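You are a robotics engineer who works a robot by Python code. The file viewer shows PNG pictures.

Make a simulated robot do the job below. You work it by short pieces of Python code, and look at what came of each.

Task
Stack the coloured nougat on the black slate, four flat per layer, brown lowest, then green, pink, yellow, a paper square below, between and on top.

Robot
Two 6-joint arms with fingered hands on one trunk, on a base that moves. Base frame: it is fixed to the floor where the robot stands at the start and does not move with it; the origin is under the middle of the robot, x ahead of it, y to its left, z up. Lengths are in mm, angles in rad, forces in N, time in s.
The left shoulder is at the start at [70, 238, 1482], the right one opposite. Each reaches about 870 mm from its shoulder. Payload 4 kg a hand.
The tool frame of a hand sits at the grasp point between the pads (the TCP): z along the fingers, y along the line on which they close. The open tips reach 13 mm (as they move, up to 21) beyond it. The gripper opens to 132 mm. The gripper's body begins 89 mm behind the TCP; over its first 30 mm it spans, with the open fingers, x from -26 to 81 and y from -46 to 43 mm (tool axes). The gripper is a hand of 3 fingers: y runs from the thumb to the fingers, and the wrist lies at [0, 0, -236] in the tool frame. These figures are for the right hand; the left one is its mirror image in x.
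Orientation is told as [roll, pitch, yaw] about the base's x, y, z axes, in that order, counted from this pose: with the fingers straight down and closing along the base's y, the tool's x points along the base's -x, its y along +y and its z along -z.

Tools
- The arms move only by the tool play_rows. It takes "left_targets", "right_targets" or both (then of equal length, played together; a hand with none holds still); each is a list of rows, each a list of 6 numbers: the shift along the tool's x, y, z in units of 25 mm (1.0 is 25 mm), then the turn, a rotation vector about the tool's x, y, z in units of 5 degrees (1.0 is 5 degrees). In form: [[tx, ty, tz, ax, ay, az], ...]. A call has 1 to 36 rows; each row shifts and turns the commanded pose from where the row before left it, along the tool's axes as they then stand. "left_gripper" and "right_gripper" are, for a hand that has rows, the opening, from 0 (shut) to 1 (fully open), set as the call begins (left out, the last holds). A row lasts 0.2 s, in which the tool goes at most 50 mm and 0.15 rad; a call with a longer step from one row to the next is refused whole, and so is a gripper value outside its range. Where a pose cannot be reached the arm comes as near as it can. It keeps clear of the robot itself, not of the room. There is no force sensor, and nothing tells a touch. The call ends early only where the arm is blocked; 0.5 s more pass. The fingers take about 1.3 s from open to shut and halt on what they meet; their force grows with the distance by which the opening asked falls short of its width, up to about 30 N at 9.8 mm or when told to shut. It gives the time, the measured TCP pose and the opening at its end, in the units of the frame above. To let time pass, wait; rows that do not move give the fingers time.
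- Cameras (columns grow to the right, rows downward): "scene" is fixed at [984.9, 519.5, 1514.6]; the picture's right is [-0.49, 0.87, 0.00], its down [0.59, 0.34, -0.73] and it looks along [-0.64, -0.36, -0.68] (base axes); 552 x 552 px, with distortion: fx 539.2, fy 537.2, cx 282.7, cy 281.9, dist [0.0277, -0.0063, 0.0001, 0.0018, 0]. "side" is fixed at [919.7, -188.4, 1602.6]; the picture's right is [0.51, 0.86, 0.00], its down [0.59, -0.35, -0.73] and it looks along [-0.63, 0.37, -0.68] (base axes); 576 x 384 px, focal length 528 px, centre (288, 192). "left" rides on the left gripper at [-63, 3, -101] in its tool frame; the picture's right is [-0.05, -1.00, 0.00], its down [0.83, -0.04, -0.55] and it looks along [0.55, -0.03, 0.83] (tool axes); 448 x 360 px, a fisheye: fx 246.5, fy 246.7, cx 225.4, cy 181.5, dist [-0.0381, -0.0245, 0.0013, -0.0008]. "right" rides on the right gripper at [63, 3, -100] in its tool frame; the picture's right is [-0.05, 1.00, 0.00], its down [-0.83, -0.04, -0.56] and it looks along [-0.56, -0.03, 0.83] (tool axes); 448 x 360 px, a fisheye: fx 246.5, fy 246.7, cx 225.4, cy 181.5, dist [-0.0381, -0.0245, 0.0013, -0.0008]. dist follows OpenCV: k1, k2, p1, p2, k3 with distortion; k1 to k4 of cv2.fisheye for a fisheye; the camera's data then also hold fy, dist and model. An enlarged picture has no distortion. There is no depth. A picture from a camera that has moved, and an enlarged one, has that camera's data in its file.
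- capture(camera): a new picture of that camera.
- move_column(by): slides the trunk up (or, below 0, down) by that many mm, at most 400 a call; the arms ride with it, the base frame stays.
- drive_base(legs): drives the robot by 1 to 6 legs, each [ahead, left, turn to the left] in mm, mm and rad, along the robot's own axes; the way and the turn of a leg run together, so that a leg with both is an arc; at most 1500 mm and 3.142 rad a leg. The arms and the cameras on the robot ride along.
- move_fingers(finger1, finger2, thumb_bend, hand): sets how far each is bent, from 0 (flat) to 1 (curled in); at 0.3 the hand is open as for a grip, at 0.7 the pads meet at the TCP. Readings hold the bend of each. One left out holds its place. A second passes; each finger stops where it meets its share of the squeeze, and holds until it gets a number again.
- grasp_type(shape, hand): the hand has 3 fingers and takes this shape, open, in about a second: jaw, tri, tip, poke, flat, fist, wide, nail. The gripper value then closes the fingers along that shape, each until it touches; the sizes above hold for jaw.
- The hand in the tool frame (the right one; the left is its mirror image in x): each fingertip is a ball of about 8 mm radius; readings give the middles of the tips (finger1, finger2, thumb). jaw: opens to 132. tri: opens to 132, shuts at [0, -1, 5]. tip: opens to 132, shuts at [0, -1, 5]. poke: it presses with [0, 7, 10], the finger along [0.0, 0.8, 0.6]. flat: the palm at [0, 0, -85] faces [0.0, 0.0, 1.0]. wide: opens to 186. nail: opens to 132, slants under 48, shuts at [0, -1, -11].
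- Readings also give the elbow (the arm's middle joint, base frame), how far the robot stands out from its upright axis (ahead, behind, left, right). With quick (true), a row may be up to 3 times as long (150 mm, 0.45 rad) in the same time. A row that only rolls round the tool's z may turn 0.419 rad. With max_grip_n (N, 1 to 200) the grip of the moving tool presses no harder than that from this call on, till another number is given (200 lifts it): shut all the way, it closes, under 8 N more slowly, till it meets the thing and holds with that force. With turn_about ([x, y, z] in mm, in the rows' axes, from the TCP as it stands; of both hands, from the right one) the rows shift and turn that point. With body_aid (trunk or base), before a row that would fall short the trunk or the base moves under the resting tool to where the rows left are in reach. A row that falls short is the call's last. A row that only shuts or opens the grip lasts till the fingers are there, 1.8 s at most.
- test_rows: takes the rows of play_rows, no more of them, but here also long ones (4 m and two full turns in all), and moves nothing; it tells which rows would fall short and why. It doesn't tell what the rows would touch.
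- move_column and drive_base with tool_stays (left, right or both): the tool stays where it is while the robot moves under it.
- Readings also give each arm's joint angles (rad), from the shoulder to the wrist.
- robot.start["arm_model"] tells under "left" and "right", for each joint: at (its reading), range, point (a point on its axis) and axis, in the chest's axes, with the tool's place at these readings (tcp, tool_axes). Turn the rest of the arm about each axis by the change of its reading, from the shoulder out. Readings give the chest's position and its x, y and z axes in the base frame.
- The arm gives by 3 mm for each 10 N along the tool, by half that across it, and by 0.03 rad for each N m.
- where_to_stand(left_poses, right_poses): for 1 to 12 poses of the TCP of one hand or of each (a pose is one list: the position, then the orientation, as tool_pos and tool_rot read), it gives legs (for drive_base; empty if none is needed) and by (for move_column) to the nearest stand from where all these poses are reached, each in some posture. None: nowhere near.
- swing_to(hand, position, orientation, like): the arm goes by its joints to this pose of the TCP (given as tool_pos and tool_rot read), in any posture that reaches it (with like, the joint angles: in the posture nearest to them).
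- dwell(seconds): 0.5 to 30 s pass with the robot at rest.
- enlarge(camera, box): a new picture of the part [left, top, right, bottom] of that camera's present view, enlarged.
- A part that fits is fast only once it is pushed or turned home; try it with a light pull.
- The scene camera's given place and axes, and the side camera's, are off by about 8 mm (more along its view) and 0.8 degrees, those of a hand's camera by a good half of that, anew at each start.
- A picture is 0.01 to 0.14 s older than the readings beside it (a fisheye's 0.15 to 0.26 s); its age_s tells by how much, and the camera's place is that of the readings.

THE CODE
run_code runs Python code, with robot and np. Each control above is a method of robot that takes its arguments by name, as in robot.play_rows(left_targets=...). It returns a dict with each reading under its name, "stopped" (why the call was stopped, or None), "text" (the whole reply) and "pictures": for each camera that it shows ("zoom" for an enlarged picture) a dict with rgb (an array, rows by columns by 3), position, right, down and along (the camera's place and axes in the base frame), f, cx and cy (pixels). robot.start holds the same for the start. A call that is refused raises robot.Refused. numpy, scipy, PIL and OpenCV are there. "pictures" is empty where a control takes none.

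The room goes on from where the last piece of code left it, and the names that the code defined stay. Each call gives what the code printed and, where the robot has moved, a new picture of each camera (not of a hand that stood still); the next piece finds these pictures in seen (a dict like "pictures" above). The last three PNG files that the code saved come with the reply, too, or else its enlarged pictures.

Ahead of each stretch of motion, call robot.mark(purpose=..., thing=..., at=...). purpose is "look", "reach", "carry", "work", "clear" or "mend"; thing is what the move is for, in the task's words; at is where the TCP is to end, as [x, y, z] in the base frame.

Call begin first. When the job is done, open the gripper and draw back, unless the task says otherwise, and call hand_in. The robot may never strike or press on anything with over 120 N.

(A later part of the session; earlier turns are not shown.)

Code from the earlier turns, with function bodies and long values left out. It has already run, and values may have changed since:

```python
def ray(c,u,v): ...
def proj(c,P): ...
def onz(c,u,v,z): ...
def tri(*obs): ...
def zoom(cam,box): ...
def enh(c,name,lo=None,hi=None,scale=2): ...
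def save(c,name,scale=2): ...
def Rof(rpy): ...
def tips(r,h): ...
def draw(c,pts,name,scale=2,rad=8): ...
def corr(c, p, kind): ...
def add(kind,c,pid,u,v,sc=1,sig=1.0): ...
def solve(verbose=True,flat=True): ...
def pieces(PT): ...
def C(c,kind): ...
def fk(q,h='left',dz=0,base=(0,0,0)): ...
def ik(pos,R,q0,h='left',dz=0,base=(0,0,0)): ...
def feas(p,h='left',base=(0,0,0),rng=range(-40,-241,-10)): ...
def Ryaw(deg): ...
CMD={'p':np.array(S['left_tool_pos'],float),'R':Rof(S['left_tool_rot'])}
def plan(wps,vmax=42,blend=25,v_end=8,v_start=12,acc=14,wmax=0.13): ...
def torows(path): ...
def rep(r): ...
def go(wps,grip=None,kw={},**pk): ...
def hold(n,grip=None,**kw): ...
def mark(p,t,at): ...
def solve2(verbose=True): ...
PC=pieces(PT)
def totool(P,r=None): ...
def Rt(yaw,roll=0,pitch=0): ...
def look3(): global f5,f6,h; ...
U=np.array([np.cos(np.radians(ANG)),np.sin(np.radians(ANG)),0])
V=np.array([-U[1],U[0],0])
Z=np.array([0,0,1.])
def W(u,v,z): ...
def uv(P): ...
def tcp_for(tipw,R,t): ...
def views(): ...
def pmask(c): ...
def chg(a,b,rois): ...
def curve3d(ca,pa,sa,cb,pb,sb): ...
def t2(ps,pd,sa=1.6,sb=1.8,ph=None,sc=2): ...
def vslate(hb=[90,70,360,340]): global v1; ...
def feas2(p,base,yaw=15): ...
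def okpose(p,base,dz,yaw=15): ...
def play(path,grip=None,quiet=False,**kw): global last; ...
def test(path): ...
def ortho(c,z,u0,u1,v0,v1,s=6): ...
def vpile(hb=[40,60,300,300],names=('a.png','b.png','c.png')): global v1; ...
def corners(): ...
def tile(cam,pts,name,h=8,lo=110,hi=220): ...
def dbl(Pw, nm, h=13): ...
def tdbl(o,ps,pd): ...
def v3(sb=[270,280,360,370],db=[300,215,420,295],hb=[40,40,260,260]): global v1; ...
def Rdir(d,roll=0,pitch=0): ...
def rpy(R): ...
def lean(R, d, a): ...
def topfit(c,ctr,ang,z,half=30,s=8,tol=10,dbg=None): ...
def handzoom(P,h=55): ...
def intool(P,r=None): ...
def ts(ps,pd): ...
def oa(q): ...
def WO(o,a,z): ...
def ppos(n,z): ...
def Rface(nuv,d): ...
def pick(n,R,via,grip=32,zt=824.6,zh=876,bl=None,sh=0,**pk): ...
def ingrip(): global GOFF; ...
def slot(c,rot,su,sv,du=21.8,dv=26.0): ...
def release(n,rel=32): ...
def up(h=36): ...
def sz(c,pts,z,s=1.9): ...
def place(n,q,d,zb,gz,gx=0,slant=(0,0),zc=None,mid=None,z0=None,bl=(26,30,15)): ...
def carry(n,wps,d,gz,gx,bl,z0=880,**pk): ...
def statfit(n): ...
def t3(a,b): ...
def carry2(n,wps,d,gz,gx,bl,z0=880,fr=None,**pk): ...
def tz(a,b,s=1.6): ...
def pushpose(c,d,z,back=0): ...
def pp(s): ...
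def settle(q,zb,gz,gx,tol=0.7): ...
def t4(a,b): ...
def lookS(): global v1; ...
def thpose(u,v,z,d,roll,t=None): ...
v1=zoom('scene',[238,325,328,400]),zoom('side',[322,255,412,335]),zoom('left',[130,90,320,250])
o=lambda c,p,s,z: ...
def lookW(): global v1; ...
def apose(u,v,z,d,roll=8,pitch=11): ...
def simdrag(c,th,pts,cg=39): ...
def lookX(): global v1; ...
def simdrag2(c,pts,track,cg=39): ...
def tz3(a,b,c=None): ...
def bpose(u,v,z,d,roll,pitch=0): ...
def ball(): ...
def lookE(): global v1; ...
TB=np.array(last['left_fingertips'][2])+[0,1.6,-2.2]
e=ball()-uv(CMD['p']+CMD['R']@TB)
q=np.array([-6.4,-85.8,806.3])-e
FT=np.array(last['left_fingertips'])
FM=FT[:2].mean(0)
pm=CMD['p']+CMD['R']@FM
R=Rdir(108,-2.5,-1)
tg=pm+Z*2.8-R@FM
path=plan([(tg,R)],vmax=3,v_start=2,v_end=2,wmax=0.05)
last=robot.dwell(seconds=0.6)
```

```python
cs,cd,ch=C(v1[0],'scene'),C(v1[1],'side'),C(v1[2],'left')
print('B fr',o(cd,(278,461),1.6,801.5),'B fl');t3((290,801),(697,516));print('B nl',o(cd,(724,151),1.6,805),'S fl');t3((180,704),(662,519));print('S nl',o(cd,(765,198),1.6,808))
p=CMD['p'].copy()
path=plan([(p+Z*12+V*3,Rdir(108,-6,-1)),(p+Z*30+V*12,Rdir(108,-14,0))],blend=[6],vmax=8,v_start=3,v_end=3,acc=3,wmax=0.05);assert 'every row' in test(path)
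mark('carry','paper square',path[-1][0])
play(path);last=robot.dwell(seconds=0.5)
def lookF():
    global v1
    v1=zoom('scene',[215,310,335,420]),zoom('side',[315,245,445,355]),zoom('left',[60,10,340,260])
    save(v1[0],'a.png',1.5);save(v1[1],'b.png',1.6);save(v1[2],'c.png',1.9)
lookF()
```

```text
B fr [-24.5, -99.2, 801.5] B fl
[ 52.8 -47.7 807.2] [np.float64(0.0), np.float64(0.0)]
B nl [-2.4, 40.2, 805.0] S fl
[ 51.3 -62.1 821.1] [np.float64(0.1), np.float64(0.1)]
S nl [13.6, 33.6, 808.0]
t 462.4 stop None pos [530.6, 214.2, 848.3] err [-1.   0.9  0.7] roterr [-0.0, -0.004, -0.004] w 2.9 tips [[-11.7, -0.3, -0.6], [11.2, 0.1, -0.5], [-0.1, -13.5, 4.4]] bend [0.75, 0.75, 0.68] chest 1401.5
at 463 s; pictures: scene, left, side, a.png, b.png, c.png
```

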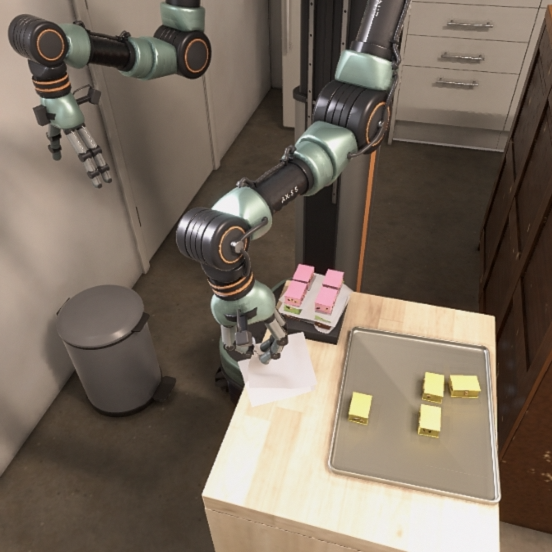

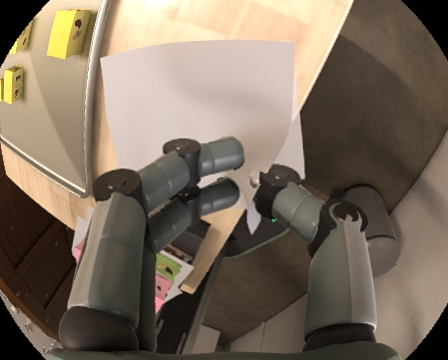

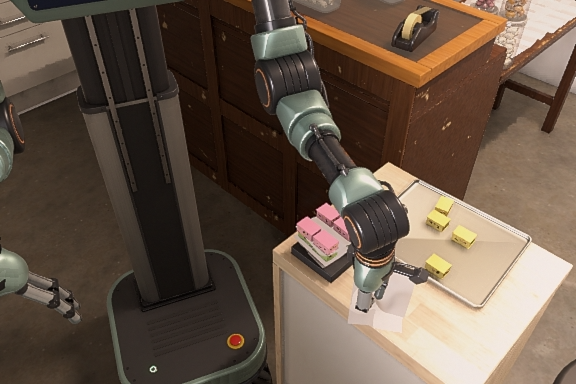

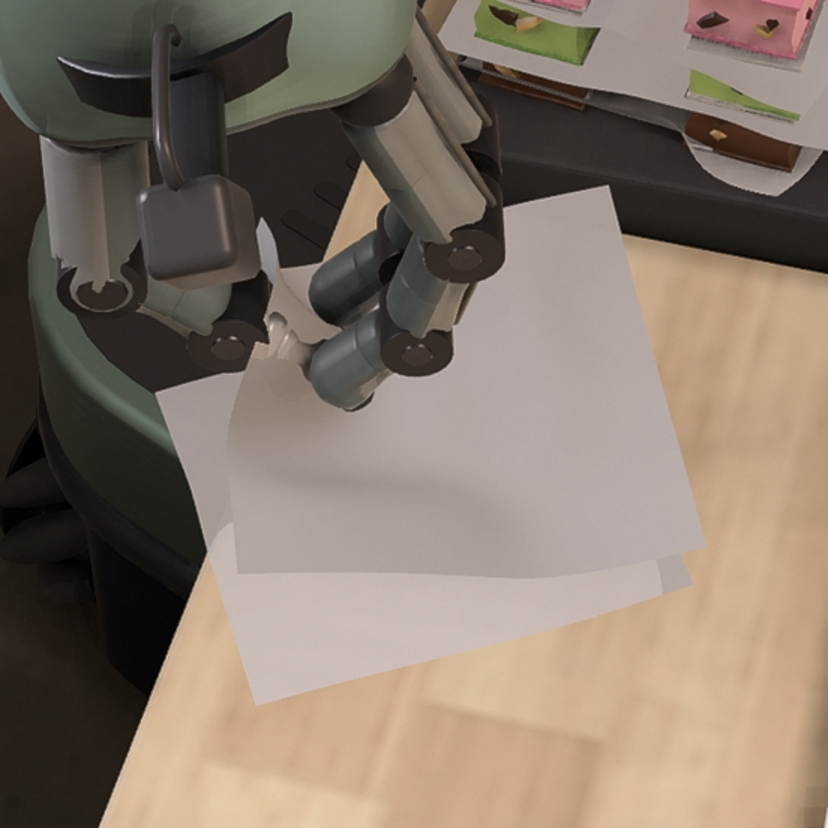

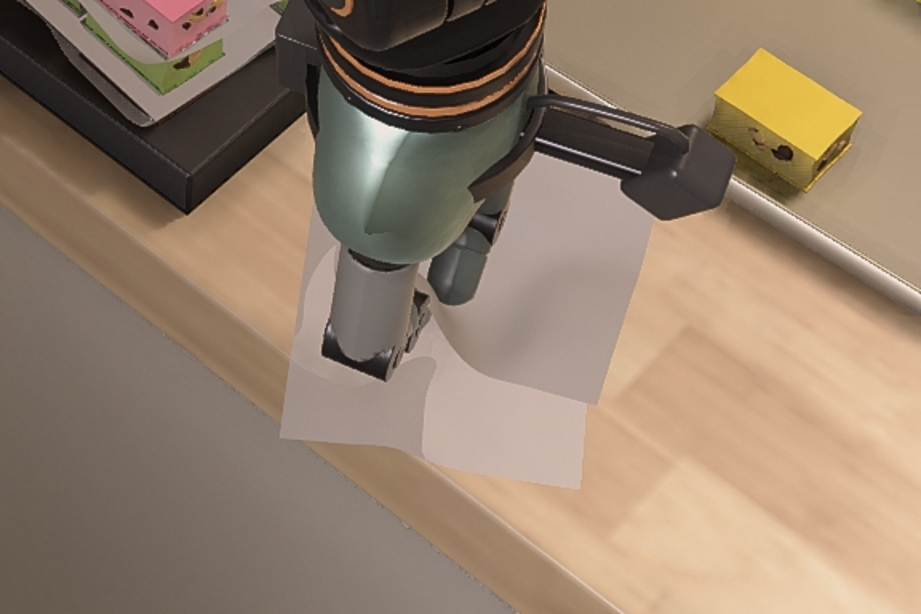

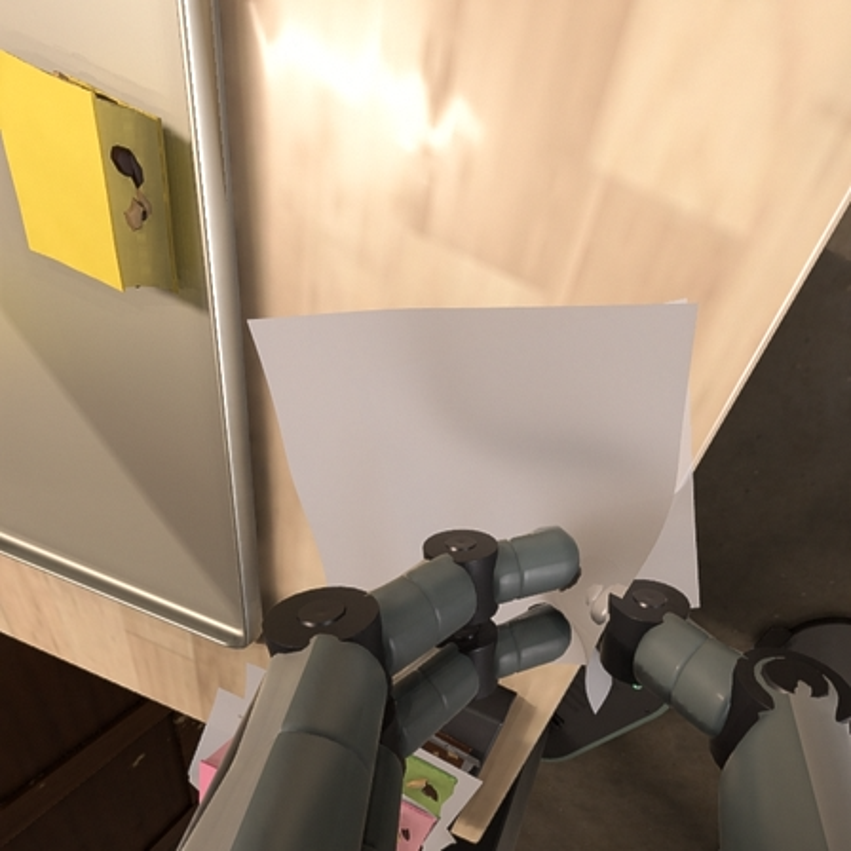

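```python
cs,cd,ch=C(v1[0],'scene'),C(v1[1],'side'),C(v1[2],'left')
fl=t2((237,574),(598,405),1.5,1.6,(697,304),1.9);t3((237,574),(598,405))
nl=t2((707,548),None,1.5,1.6,(247,321),1.9)
print('tip');t2((262,217),None,1.5,1.6,(596,715),1.9)
for z in (825,835,845,855): 
    a=np.array(o(cs,(707,548),1.5,z));b=np.array(o(cs,(608,185),1.5,z));print(z,a,b,np.linalg.norm(a-fl).round(1),np.linalg.norm(a-b).round(1))
print(uv(tips(last,'left')),uv(last['left_tool_pos']))
print('B');t3((155,392),(280,438));t3((256,705),(580,489));print(o(cs,(693,584),1.5,806))
```

```text
[ 52.3 -47.  850.2] [np.float64(0.1), np.float64(0.1), np.float64(0.0)]
[ 52.3 -47.  850.2] [np.float64(0.1), np.float64(0.1)]
[ 13.8  46.3 840.7] [np.float64(0.1), np.float64(0.1)]
tip
[-34.9 -68.9 861.7] [np.float64(0.2), np.float64(0.2)]
825 [  2.4  44.2 825. ] [-95.8  -2.6 825. ] 106.9 108.8
835 [  9.6  45.5 835. ] [-87.1  -0.5 835. ] 103.0 107.1
845 [ 16.8  46.9 845. ] [-78.5   1.5 845. ] 100.5 105.6
855 [ 24.   48.2 855. ] [-69.8   3.6 855. ] 99.4 103.9
[[ -6.  -39.9 848.7]
 [-27.9 -46.5 848.7]
 [-13.5 -54.4 840.7]] [-17.3 -43.  848.2]
B
[-24.5 -95.5 802.6] [np.float64(0.1), np.float64(0.1)]
[ 53.  -45.3 803.5] [np.float64(0.1), np.float64(0.1)]
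[-0.9, 40.7, 806.0]
at 463 s; pictures: none, as the robot has not moved
```

```python
wp=[(W(-22,-35,895),Rdir(95,-14)),(W(-60,0,915),Rdir(20,-14)),(W(-115,18,915),Rdir(-60,-14)),(W(-145,16.4,905),Rdir(-99,-14))]
path=plan(wp,blend=[18,25,20],vmax=25,v_start=5,v_end=4,acc=6,wmax=0.135);t=test(path);print(len(path),t[:300])
assert 'every row' in t
mark('carry','paper square',W(-145,16.4,895))
play(path);last=robot.dwell(seconds=0.5)
def lookT():
    global v1
    v1=zoom('scene',[260,225,380,345]),zoom('side',[270,175,405,275]),zoom('left',[30,50,330,330])
    save(v1[0],'a.png',1.5);save(v1[1],'b.png',1.6);save(v1[2],'c.png',1.9)
lookT()
```

```text
31 every row is in reach
left fingertips at the last pose, as now bent (base frame): [[380.0, 239.0, 906.0], [404.0, 241.0, 906.0], [390.0, 251.0, 898.0]]
t 469.4 stop None pos [391.3, 242.6, 905.5] err [-0.8  3.5  0.5] roterr [-0.003, 0.001, -0.002] w 2.8 tips [[-11.7, -0.3, -0.6], [11.8, -0.9, -1.5], [-0.1, -13.5, 4.4]] bend [0.75, 0.75, 0.68] chest 1400.8
at 470 s; pictures: scene, left, side, a.png, b.png, c.png
```

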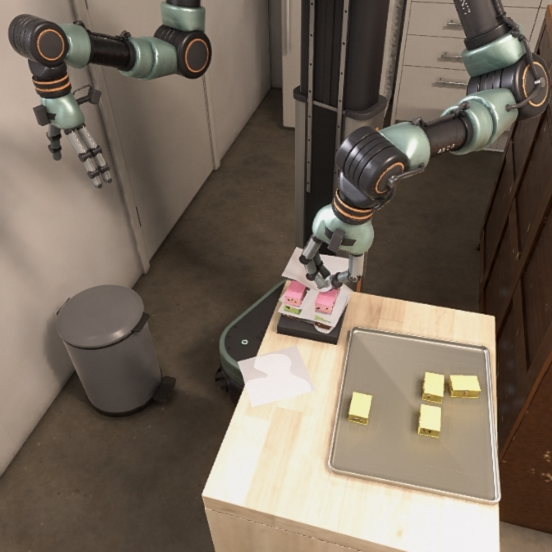

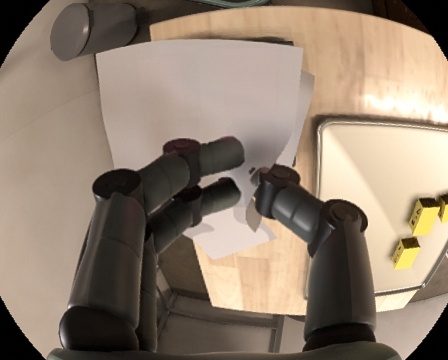

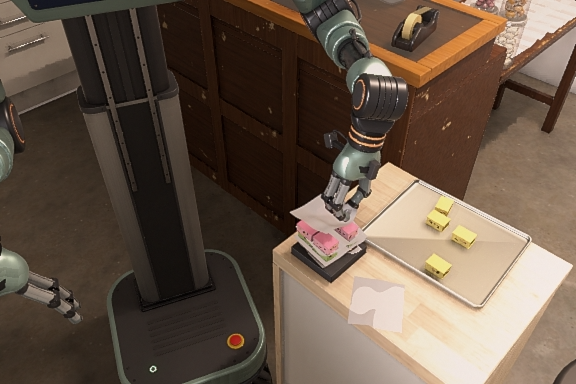

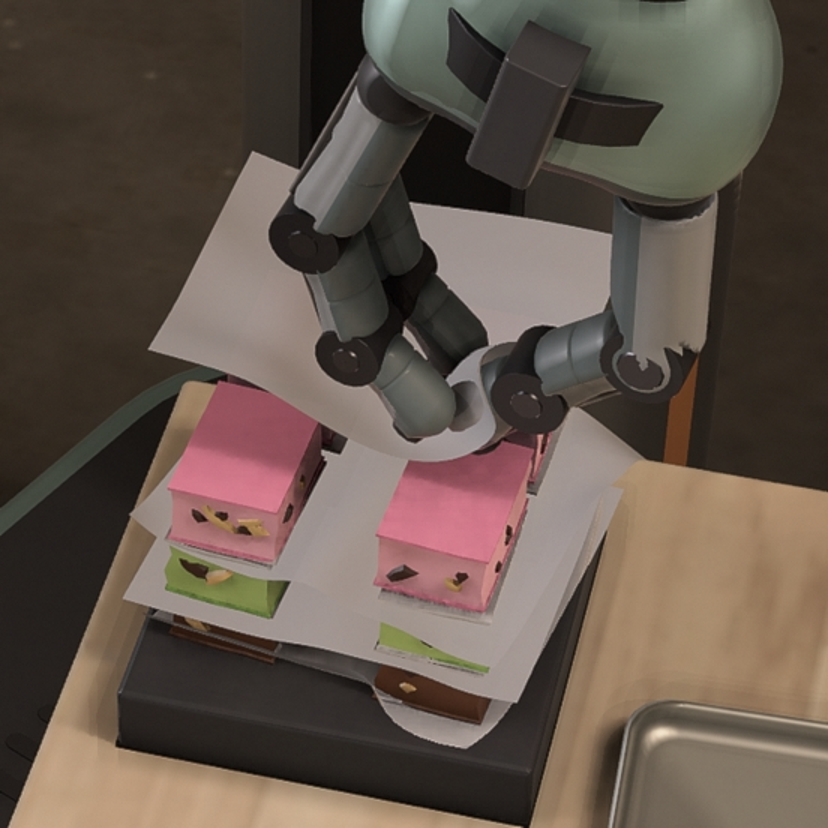

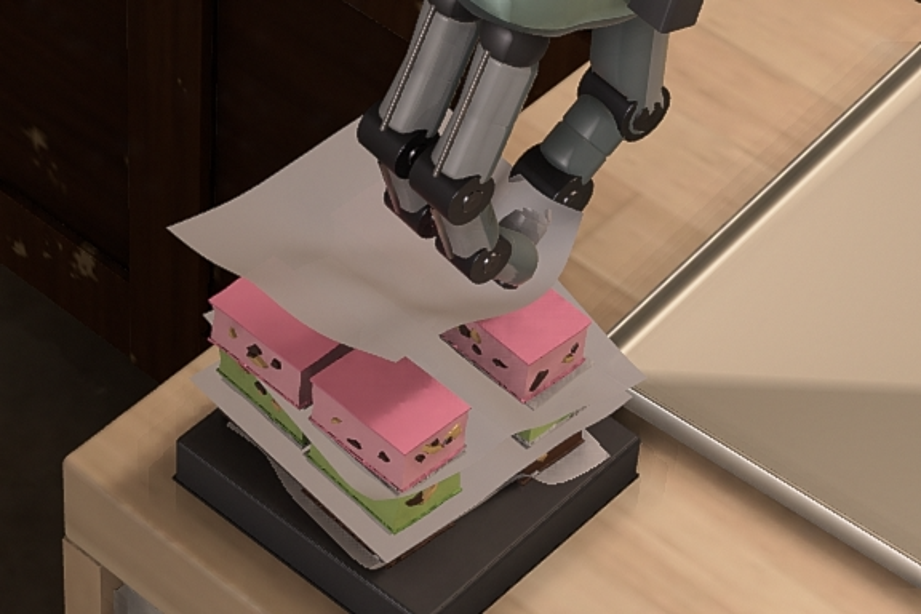

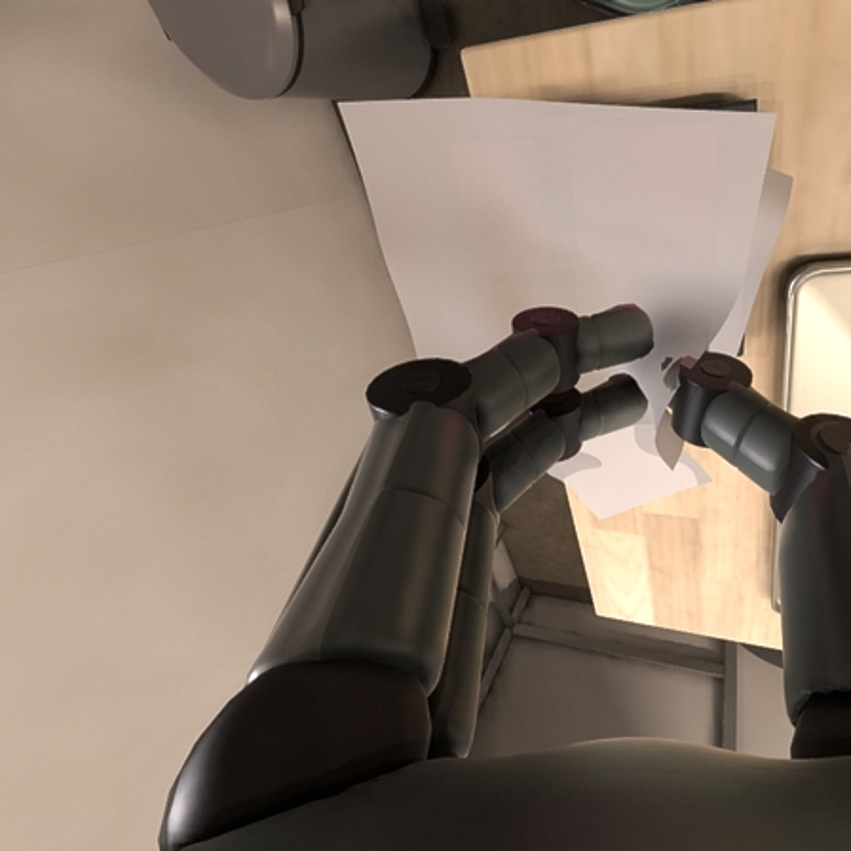

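```python
cs,cd,ch=C(v1[0],'scene'),C(v1[1],'side'),C(v1[2],'left')
nr=t2((252,151),(167,229),1.5,1.6,(337,102),1.9);fr=t3((148,349),(399,362))
tip=t2(None,(583,210),1.5,1.6,(673,471),1.9)
for z in (900,905,910): a=np.array(o(ch,(777,114),1.9,z));print(z,a,np.linalg.norm(a-nr).round(1))
print('far edge');curve3d(cs,[(270,392),(340,438),(420,460),(475,450),(497,425)],1.5,cd,[(399,362),(430,338),(470,321),(510,312),(545,292),(570,255),(583,210)],1.6)
print('near edge');curve3d(cd,[(240,197),(300,158),(355,122)],1.6,ch,[(337,102),(470,97),(620,105),(777,114)],1.9)
print('right edge');curve3d(cs,[(215,225),(180,295)],1.5,cd,[(167,229),(220,266),(270,298),(320,335),(399,362)],1.6)
print(uv(tips(last,'left')),uv(last['left_tool_pos']))
print('pink FR',t3((167,487),(416,449)),t3((281,510),(471,408)),'FL',t3((376,533),(528,365)),t3((491,562),(591,322)))
```

```text
[-214.5  -44.8  905. ] [np.float64(0.8), np.float64(1.2), np.float64(1.8)]
[-123.1  -46.2  918.4] [np.float64(0.1), np.float64(0.1)]
[-122.2   34.1  922.5] [np.float64(0.2), np.float64(0.2)]
900 [-200.2   55.   900. ] 101.0
905 [-200.2   54.7  905. ] 100.5
910 [-200.3   54.3  910. ] 100.3
far edge
(270, 392) [459.  325.7] [-125.   -17.3  909.8] 0.0
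(340, 438) [430.1 337.9] [-144.8   -4.7  879.7] 0.0
(420, 460) [546.8 289.3] [-121.7   19.6  899.8] 0.0
(475, 450) [570.2 254.2] [-123.5   32.   904.2] 0.0
(497, 425) [578.6 225.4] [-124.9   36.6  912.1] 0.0
near edge
(240, 197) [435.7  98.3] [-210.9  -18.7  902.9] 0.0
(300, 158) [529.2 100.2] [-207.9    4.8  905.1] 0.0
(355, 122) [625.8 105.3] [-204.7   26.1  908.1] 0.0
right edge
(215, 225) [242.9 280.7] [-183.7  -46.1  906.6] 0.0
(180, 295) [313.1 329.9] [-154.7  -47.1  908.2] 0.0
[[-156.2   22.4  906.1]
 [-132.9   19.5  906.8]
 [-143.    32.   898.1]] [-144.7   20.1  905.6]
[-118.5  -40.8  879.6] [np.float64(0.3), np.float64(0.3)]
[-120.8  -13.7  875.3] [np.float64(0.6), np.float64(0.6)]
[-118.8   10.3  876.1] [np.float64(0.1), np.float64(0.1)]
[-117.3   38.3  874.8] [np.float64(0.2), np.float64(0.2)]
pink FR [-118.5  -40.8  879.6] [-120.8  -13.7  875.3] FL [-118.8   10.3  876.1] [-117.3   38.3  874.8]
at 470 s; pictures: none, as the robot has not moved
```

```python
e=uv(last['left_tool_pos'])-uv(CMD['p'])
q=np.array([-144.7+5,20.1-3,894.0])-e*0.6
R=Rdir(-98,-3)
path=plan([(W(*q),R)],vmax=6,v_start=3,v_end=2,acc=3,wmax=0.06);t=test(path);assert 'every row' in t,t
mark('carry','paper square',path[-1][0])
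play(path,quiet=True);T_=uv(tips(last,'left'));print(T_,uv(last['left_tool_pos']))
assert T_[2,2]>887.5
mark('clear','paper square',CMD['p'])
last=robot.move_fingers(finger1=.73,finger2=.73,thumb_bend=.44,hand='left');print(last['left_bend'])
last=robot.dwell(seconds=0.6);print(last['left_bend'],uv(tips(last,'left')))
lookT()
```

```text
[[-150.5   19.1  894.5]
 [-127.2   16.4  895.4]
 [-137.2   30.3  888.8]] [-139.    17.1  893.9]
[0.73, 0.73, 0.59]
[0.73, 0.73, 0.49] [[-150.9   16.7  892.3]
 [-128.2   13.3  892.6]
 [-132.9   64.1  886.2]]
at 473 s; pictures: scene, left, side, a.png, b.png, c.png
```

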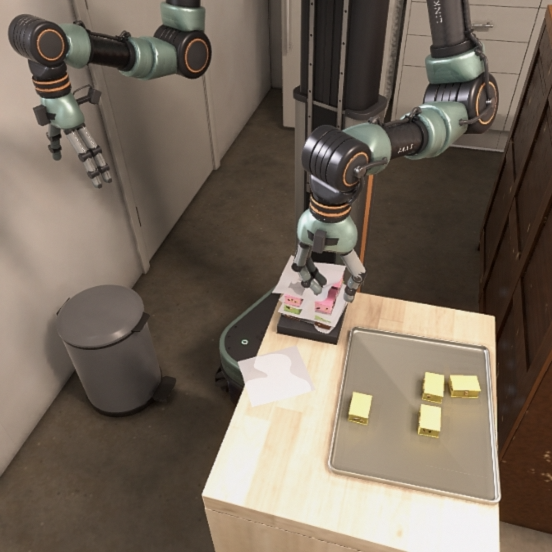

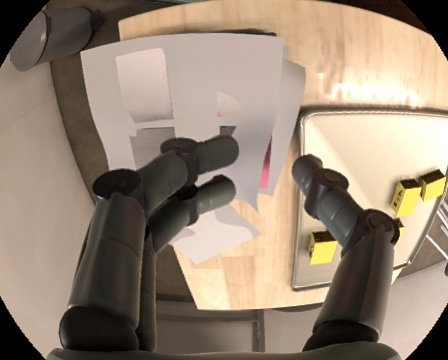

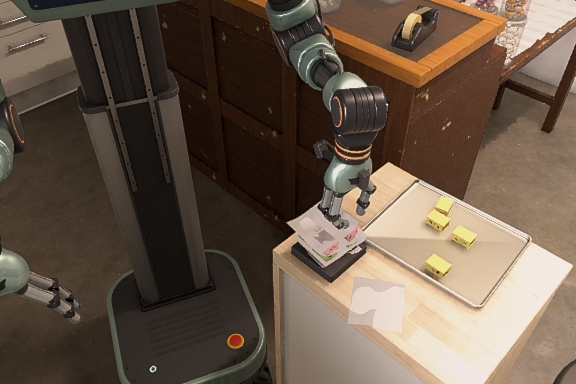

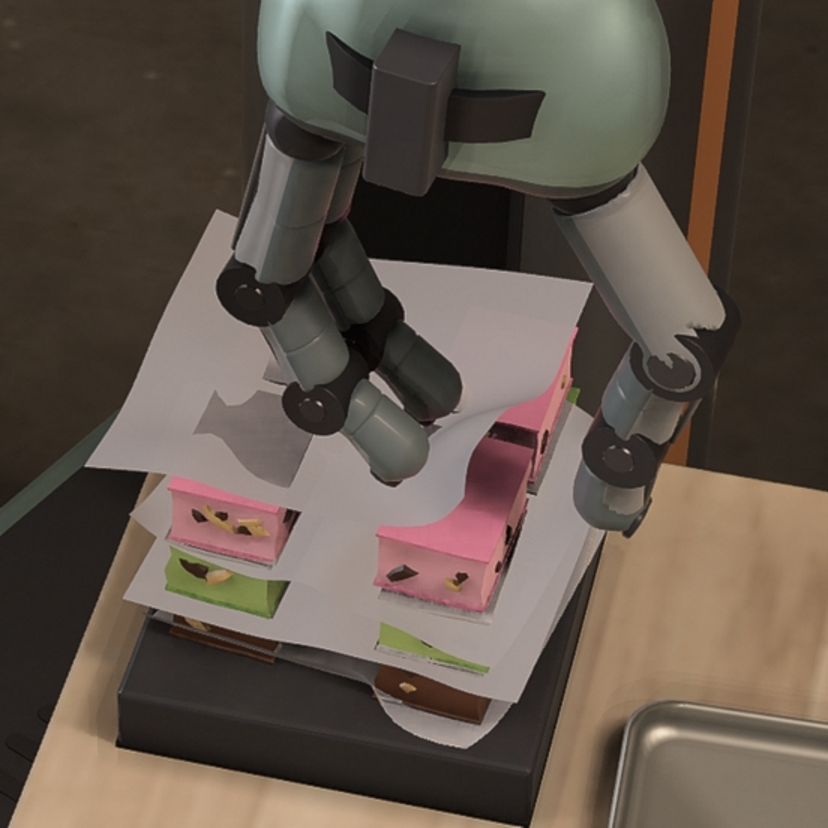

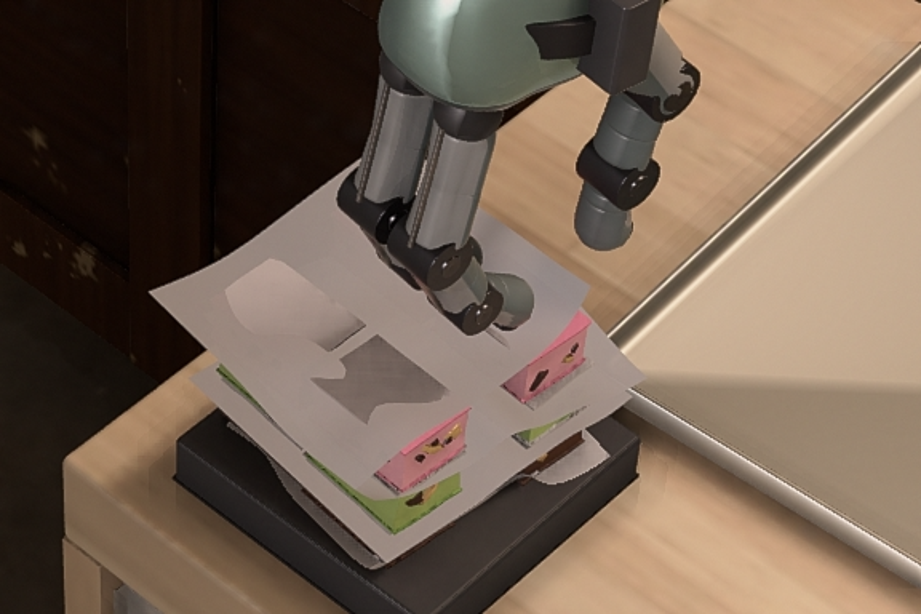

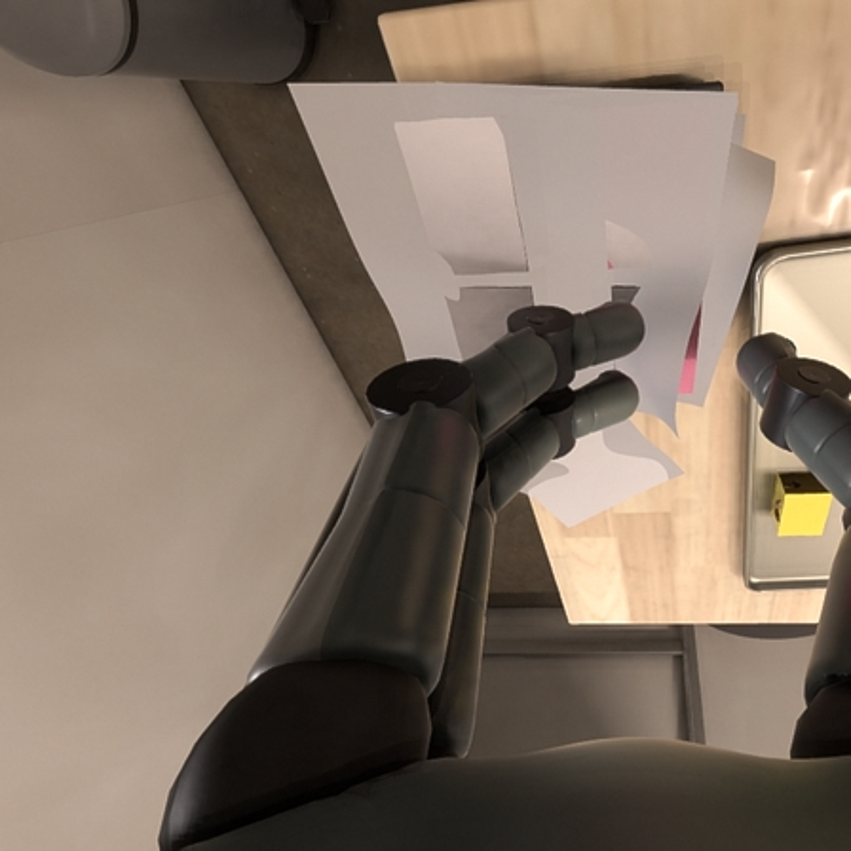

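```python
cs,cd,ch=C(v1[0],'scene'),C(v1[1],'side'),C(v1[2],'left')
nr=t3((216,210),(149,292));print(o(ch,(288,84),1.9,nr[2]));nl=t2((593,283),None,1.5,1.6,(738,92),1.9)
for z in (880,884,888): a=np.array(o(cs,(85,467),1.5,z));print('fr',a,np.linalg.norm(a-nr).round(1))
print('tip');t2(None,(588,285),1.5,1.6,(679,438),1.9)
print('far/left edge');curve3d(cs,[(290,505),(380,528),(430,523),(465,490),(470,455),(500,410),(545,395),(570,340)],1.5,cd,[(440,425),(470,408),(500,385),(545,355),(580,312),(588,285),(545,258),(480,210)],1.6)
print('left edge');curve3d(cs,[(500,410),(545,395),(570,340)],1.5,ch,[(679,438),(678,390),(690,335),(710,270),(725,180),(738,92)],1.9)
print(last['left_fingertips'])
```

```text
[-214.6  -54.1  884.6] [np.float64(0.1), np.float64(0.1)]
[-212.8, -53.7, 884.6]
[-202.    45.3  891.7] [np.float64(0.5), np.float64(0.5)]
fr [-119.4  -61.6  880. ] 95.6
fr [-115.5  -60.3  884. ] 99.3
fr [-111.6  -59.   888. ] 103.2
tip
[-114.9   30.9  898.2] [np.float64(0.2), np.float64(0.2)]
far/left edge
(290, 505) [493.4 390.1] [-115.8  -10.   883.4] 0.0
(380, 528) [545.7 354.1] [-114.2   12.2  882.8] 0.0
(430, 523) [570.3 323.9] [-114.8   23.9  886.7] 0.1
(465, 490) [584.5 282.8] [-116.7   31.3  897.5] 0.1
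(470, 455) [554.3 263.9] [-127.5   30.2  898.5] 0.0
(500, 410) [510.4 232.5] [-147.1   33.4  895.7] 0.1
(545, 395) [481.5 211.1] [-164.6   41.4  886.7] 0.1
(570, 340) [480. 210.] [-169.    42.7  892.8] 7.1
left edge
(500, 410) [686.9 349.3] [-145.5   33.7  897.3] 0.0
(545, 395) [711.4 261.6] [-165.3   41.3  886.1] 0.0
(570, 340) [724.7 181.8] [-184.6   43.6  887.6] 0.0
[[-11.4, 2.3, 1.7], [11.5, 2.4, 1.4], [-0.4, -47.5, 5.1]]
at 473 s; pictures: none, as the robot has not moved
```

```python
p=CMD['p'].copy();R=CMD['R']
path=[(p-Z*1.5+V*2,R),(p-Z*2.5+V*5,R),(p-Z*2.5+V*8.5,R),(p-Z*2.5+V*11.5,R)]
assert 'every row' in test(path)
mark('work','paper square',path[-1][0])
play(path,quiet=True);print(uv(tips(last,'left')))
lookT()
cs,cd,ch=C(v1[0],'scene'),C(v1[1],'side'),C(v1[2],'left')
```

```text
[[-151.6   27.1  889. ]
 [-129.    23.8  889.3]
 [-132.2   79.3  884.7]]
at 475 s; pictures: scene, left, side, a.png, b.png, c.png
```

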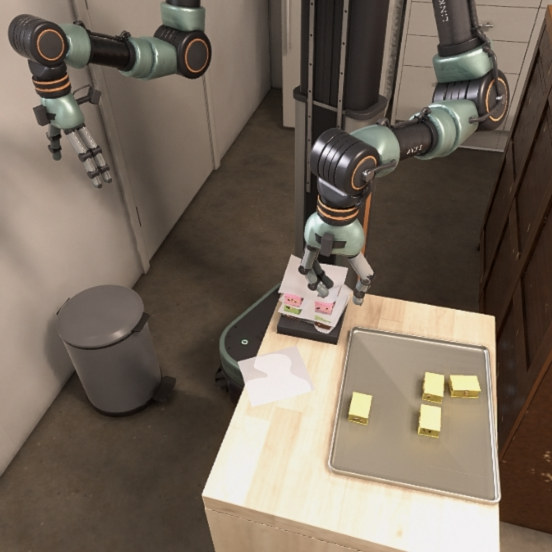

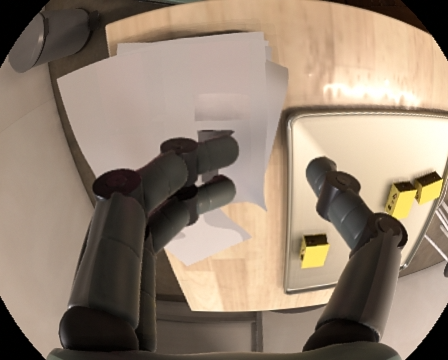

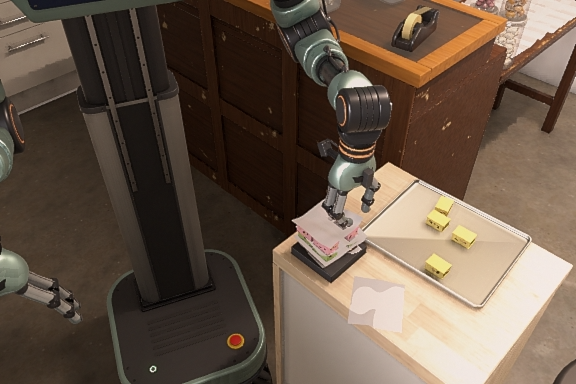

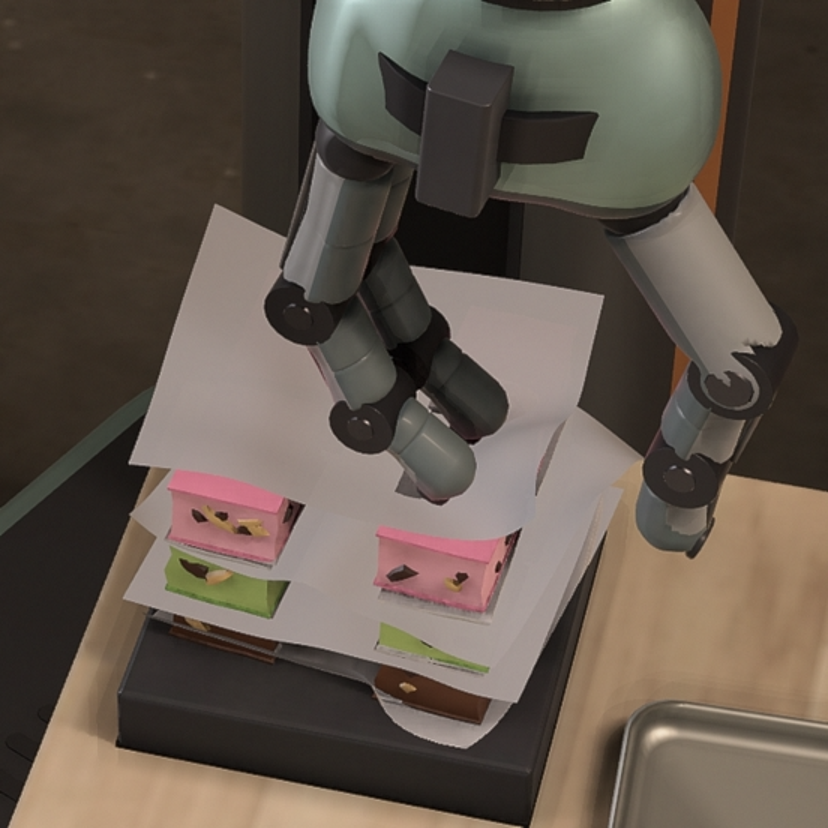

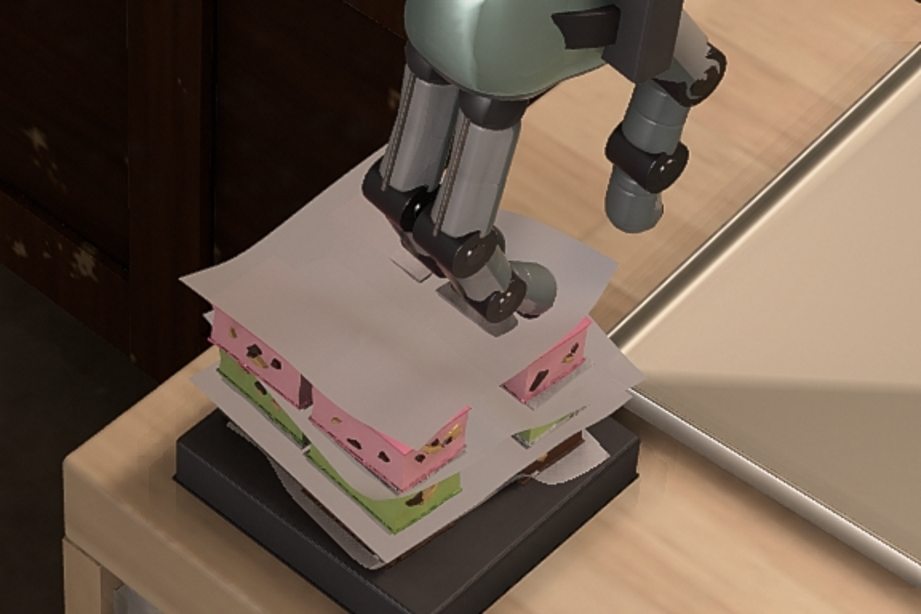

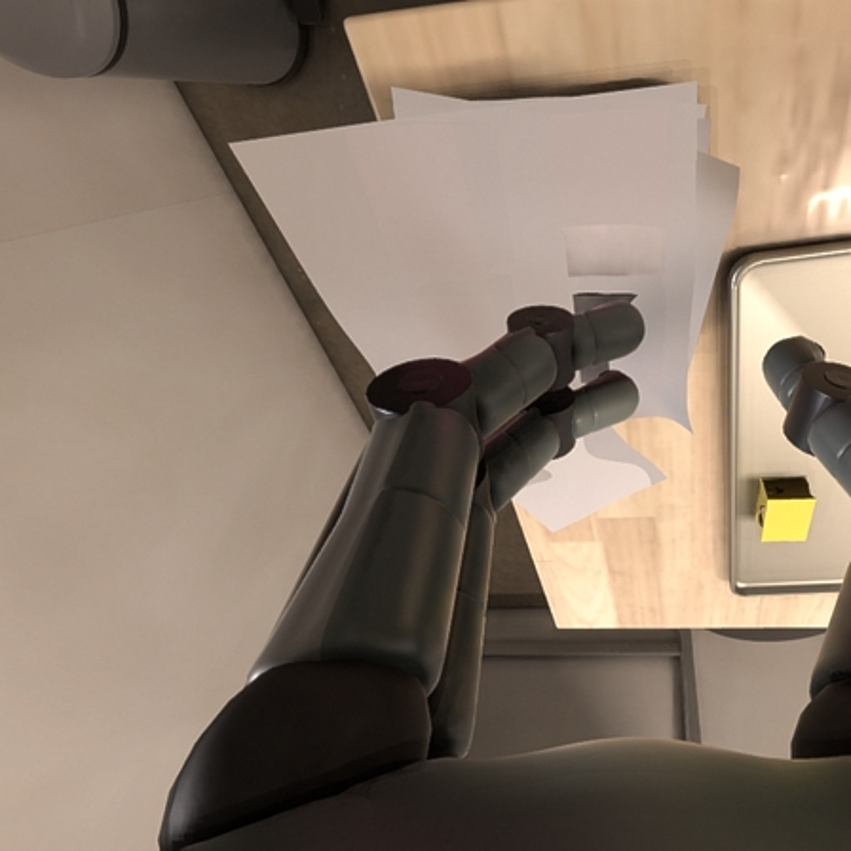

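```python
nr=t3((216,204),(179,277));fr=t3((129,464),(416,450));nl=t2((604,296),None,1.5,1.6,(697,83),1.9);fl=t2(None,(617,262),1.5,1.6,(692,434),1.9)
Q=np.array([nr,fr,fl,nl]);print(Q.mean(0),[round(np.degrees(np.arctan2(*(Q[(i+1)%4]-Q[i])[1::-1])),1) for i in range(4)])
for n in ['r1c2','r1c3','r2c0','r2c2']:
    ob=statfit(n);print(n,uv(PC[n]['c'])[:2],round(PC[n]['ang'],1),'|',[(x[0][:2].round(1).tolist(),round(float(x[1]),1)) for x in ob])
```

```text
[-204.7  -51.2  895.8] [np.float64(0.5), np.float64(0.5)]
[-112.7  -48.4  890.6] [np.float64(0.1), np.float64(0.1)]
[-204.3   48.6  886.2] [np.float64(0.0), np.float64(0.0)]
[-116.7   47.   894.7] [np.float64(0.1), np.float64(0.1)]
[-159.6   -1.   891.8] [np.float64(1.7), np.float64(92.4), np.float64(178.9), np.float64(-90.2)]
r1c2 [-45.3 214.3] 15.8 | [([-45.3, 214.2], 15.8), ([-45.2, 214.5], 15.9)]
r1c3 [-59.4 258.8] 118.0 | [([-59.5, 258.6], 118.0), ([-59.4, 259.0], 118.0)]
r2c0 [ 20.6 112.9] 14.7 | [([20.3, 112.8], 14.4), ([20.4, 112.9], 14.4)]
r2c2 [ 15.7 213.1] 17.0 | [([15.4, 212.9], 16.8), ([15.7, 213.2], 17.0)]
at 475 s; pictures: 1389_zoom.png, 1391_zoom.png, 1393_zoom.png
```

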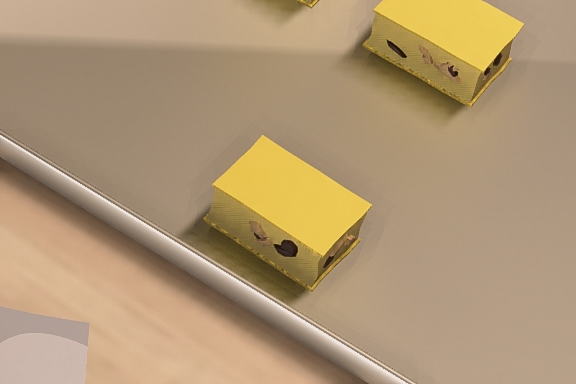

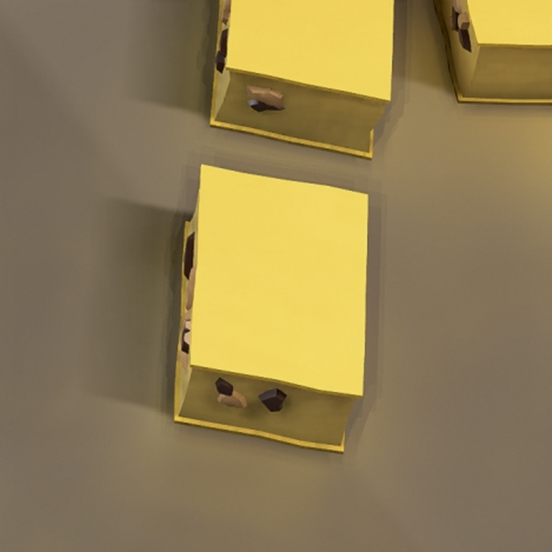

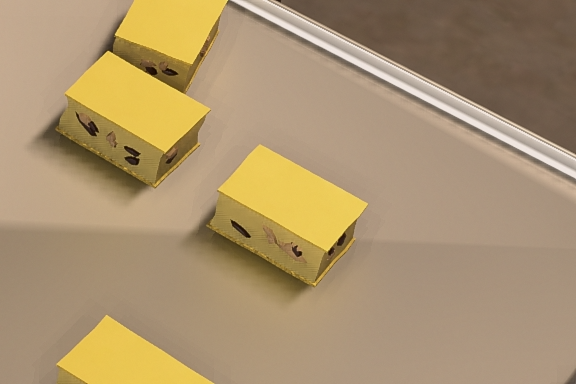

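```python
p=CMD['p'].copy();R=CMD['R']
path=plan([(p+Z*12-V*1,R),(p+Z*30+U*6+V*4,R)],blend=[6],vmax=16,v_start=6,v_end=14,acc=8)
assert 'every row' in test(path)
mark('clear','paper square',path[-1][0])
play(path,quiet=True)
n='r2c0';R=Rt(PC[n]['ang']-180)
pick(n,R,[(W(-85,55,922),Rdir(-94,-1))],bl=[30])
last=robot.dwell(seconds=0.5)
g=ingrip();print(last['left_fingertips'])
v3([265,235,365,335],[280,180,400,270],[100,20,350,270])
```

```text
w 26.4 [ 21.2 112.3 824.1] aim [ 21.6 112.4 824.6]
in tool [ 0.8 -0.1  1.2] dang -1.8 (np.float64(39.625), np.float64(26.375))
[[-12.1, 20.5, 4.9], [12.2, 20.2, 5.2], [0.1, -21.9, 4.3]]
at 480 s; pictures: scene, left, side, a.png, b.png, c.png
```

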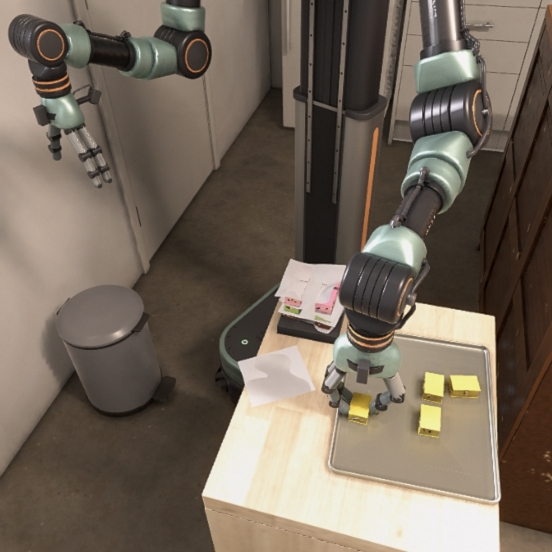

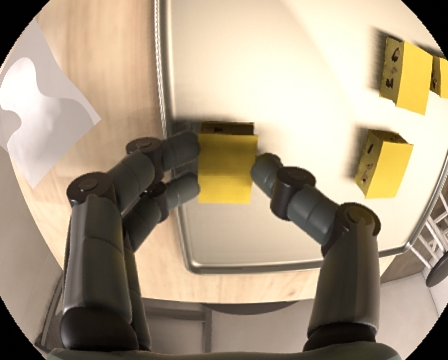

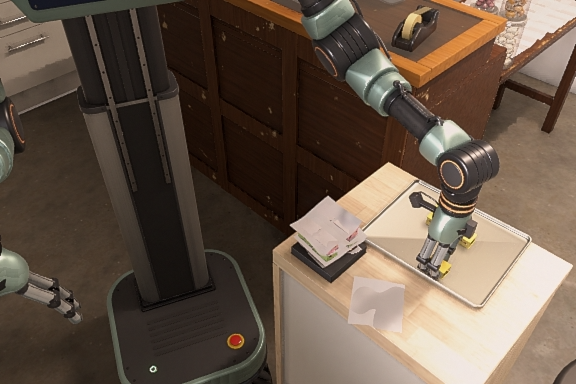

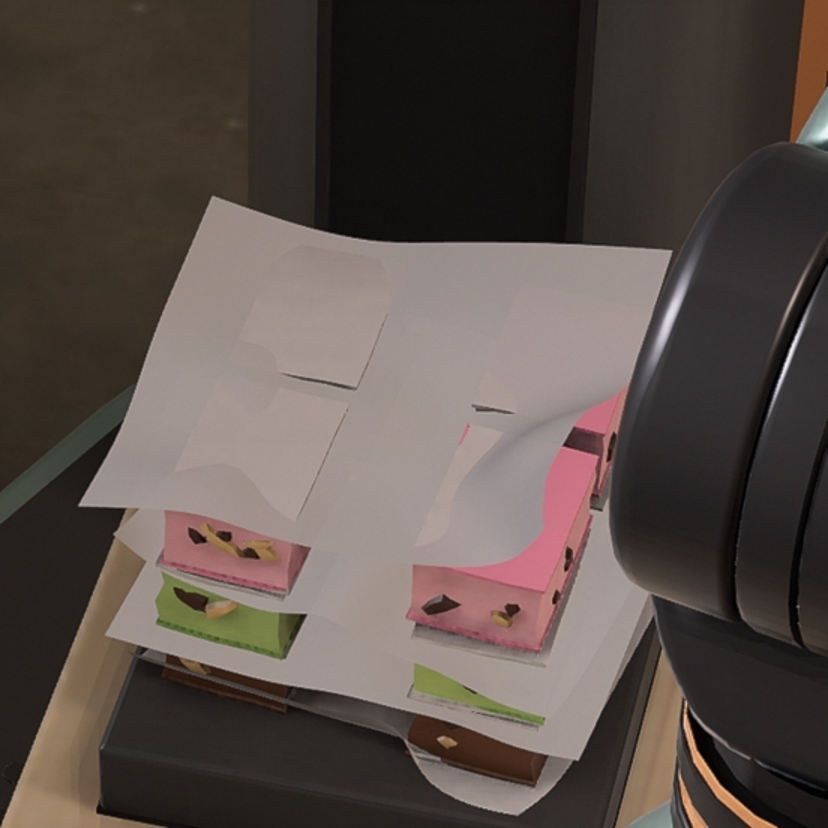

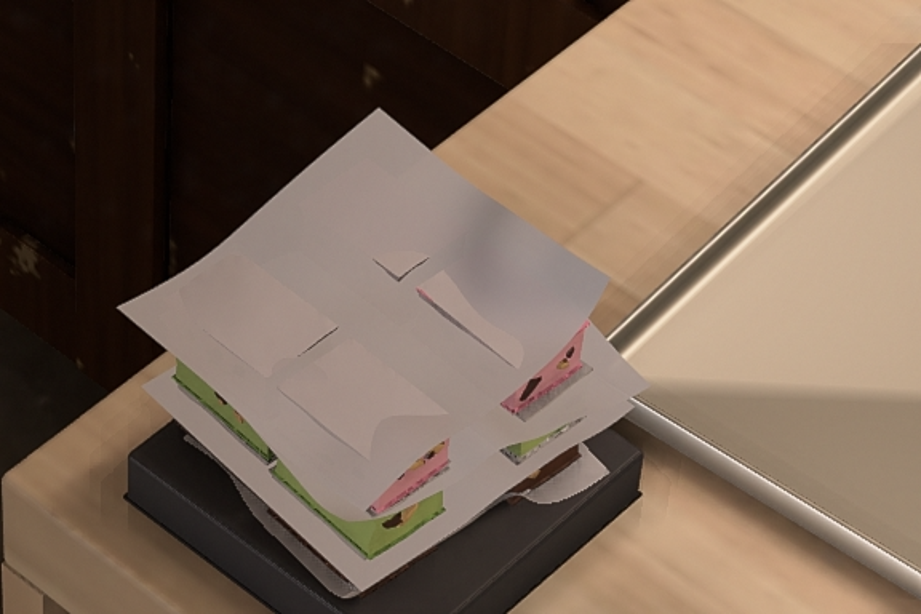

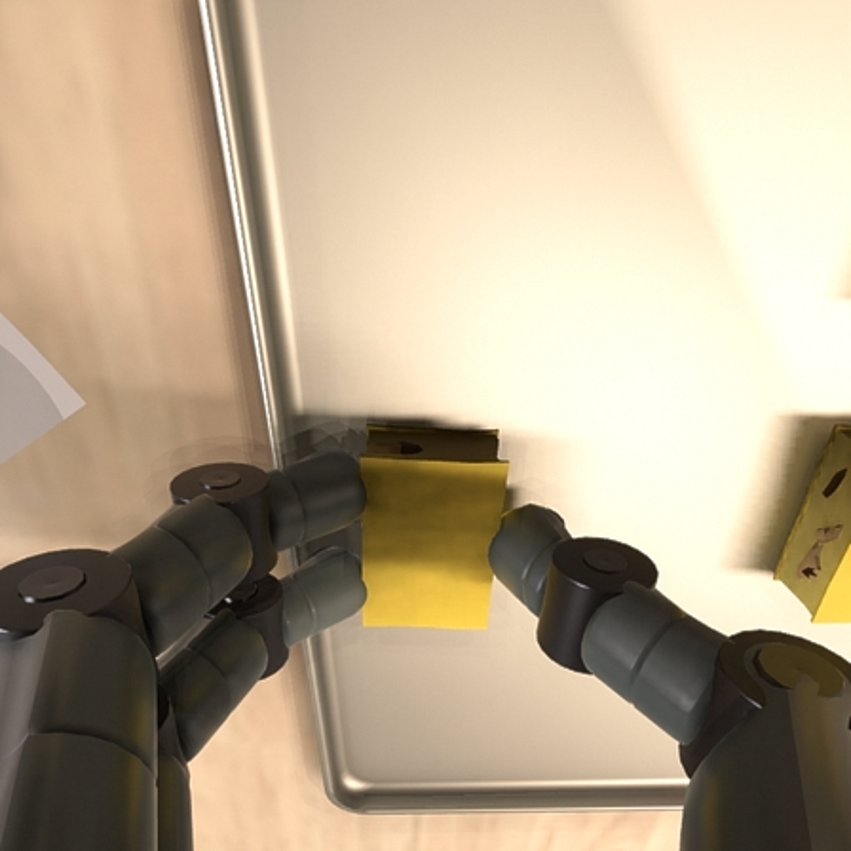

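```python
t3((212,196),(117,307));t3((78,505),(362,517));t3((673,250),(378,107));t3((545,500),(608,280))
q=np.array([-140.0,-25.6]);gz,gx=18.4,-1.0
carry2('r2c0',[(-75,20,912),(q[0],q[1],910),(q[0],q[1],881.3)],-92.3,gz,gx,[26,35,14],z0=885,fr=[.6])
settle(q,878.3,gz,gx)
v3([265,235,365,335],[280,180,400,270],[100,20,350,270])
```

```text
[-207.7  -53.5  882.7] [np.float64(0.1), np.float64(0.1)]
[-115.3  -57.1  876.5] [np.float64(0.6), np.float64(0.6)]
[-202.4   46.4  893.6] [np.float64(0.1), np.float64(0.1)]
[-112.8   36.3  900.5] [np.float64(2.8), np.float64(2.8)]
11 piece at [-143.1  -23.3  882.1] want [-140.   -25.6  881.3] w 23.7
settled at [-141.5  -26.8  878.4] w 24.7
at 483 s; pictures: scene, left, side, a.png, b.png, c.png
```

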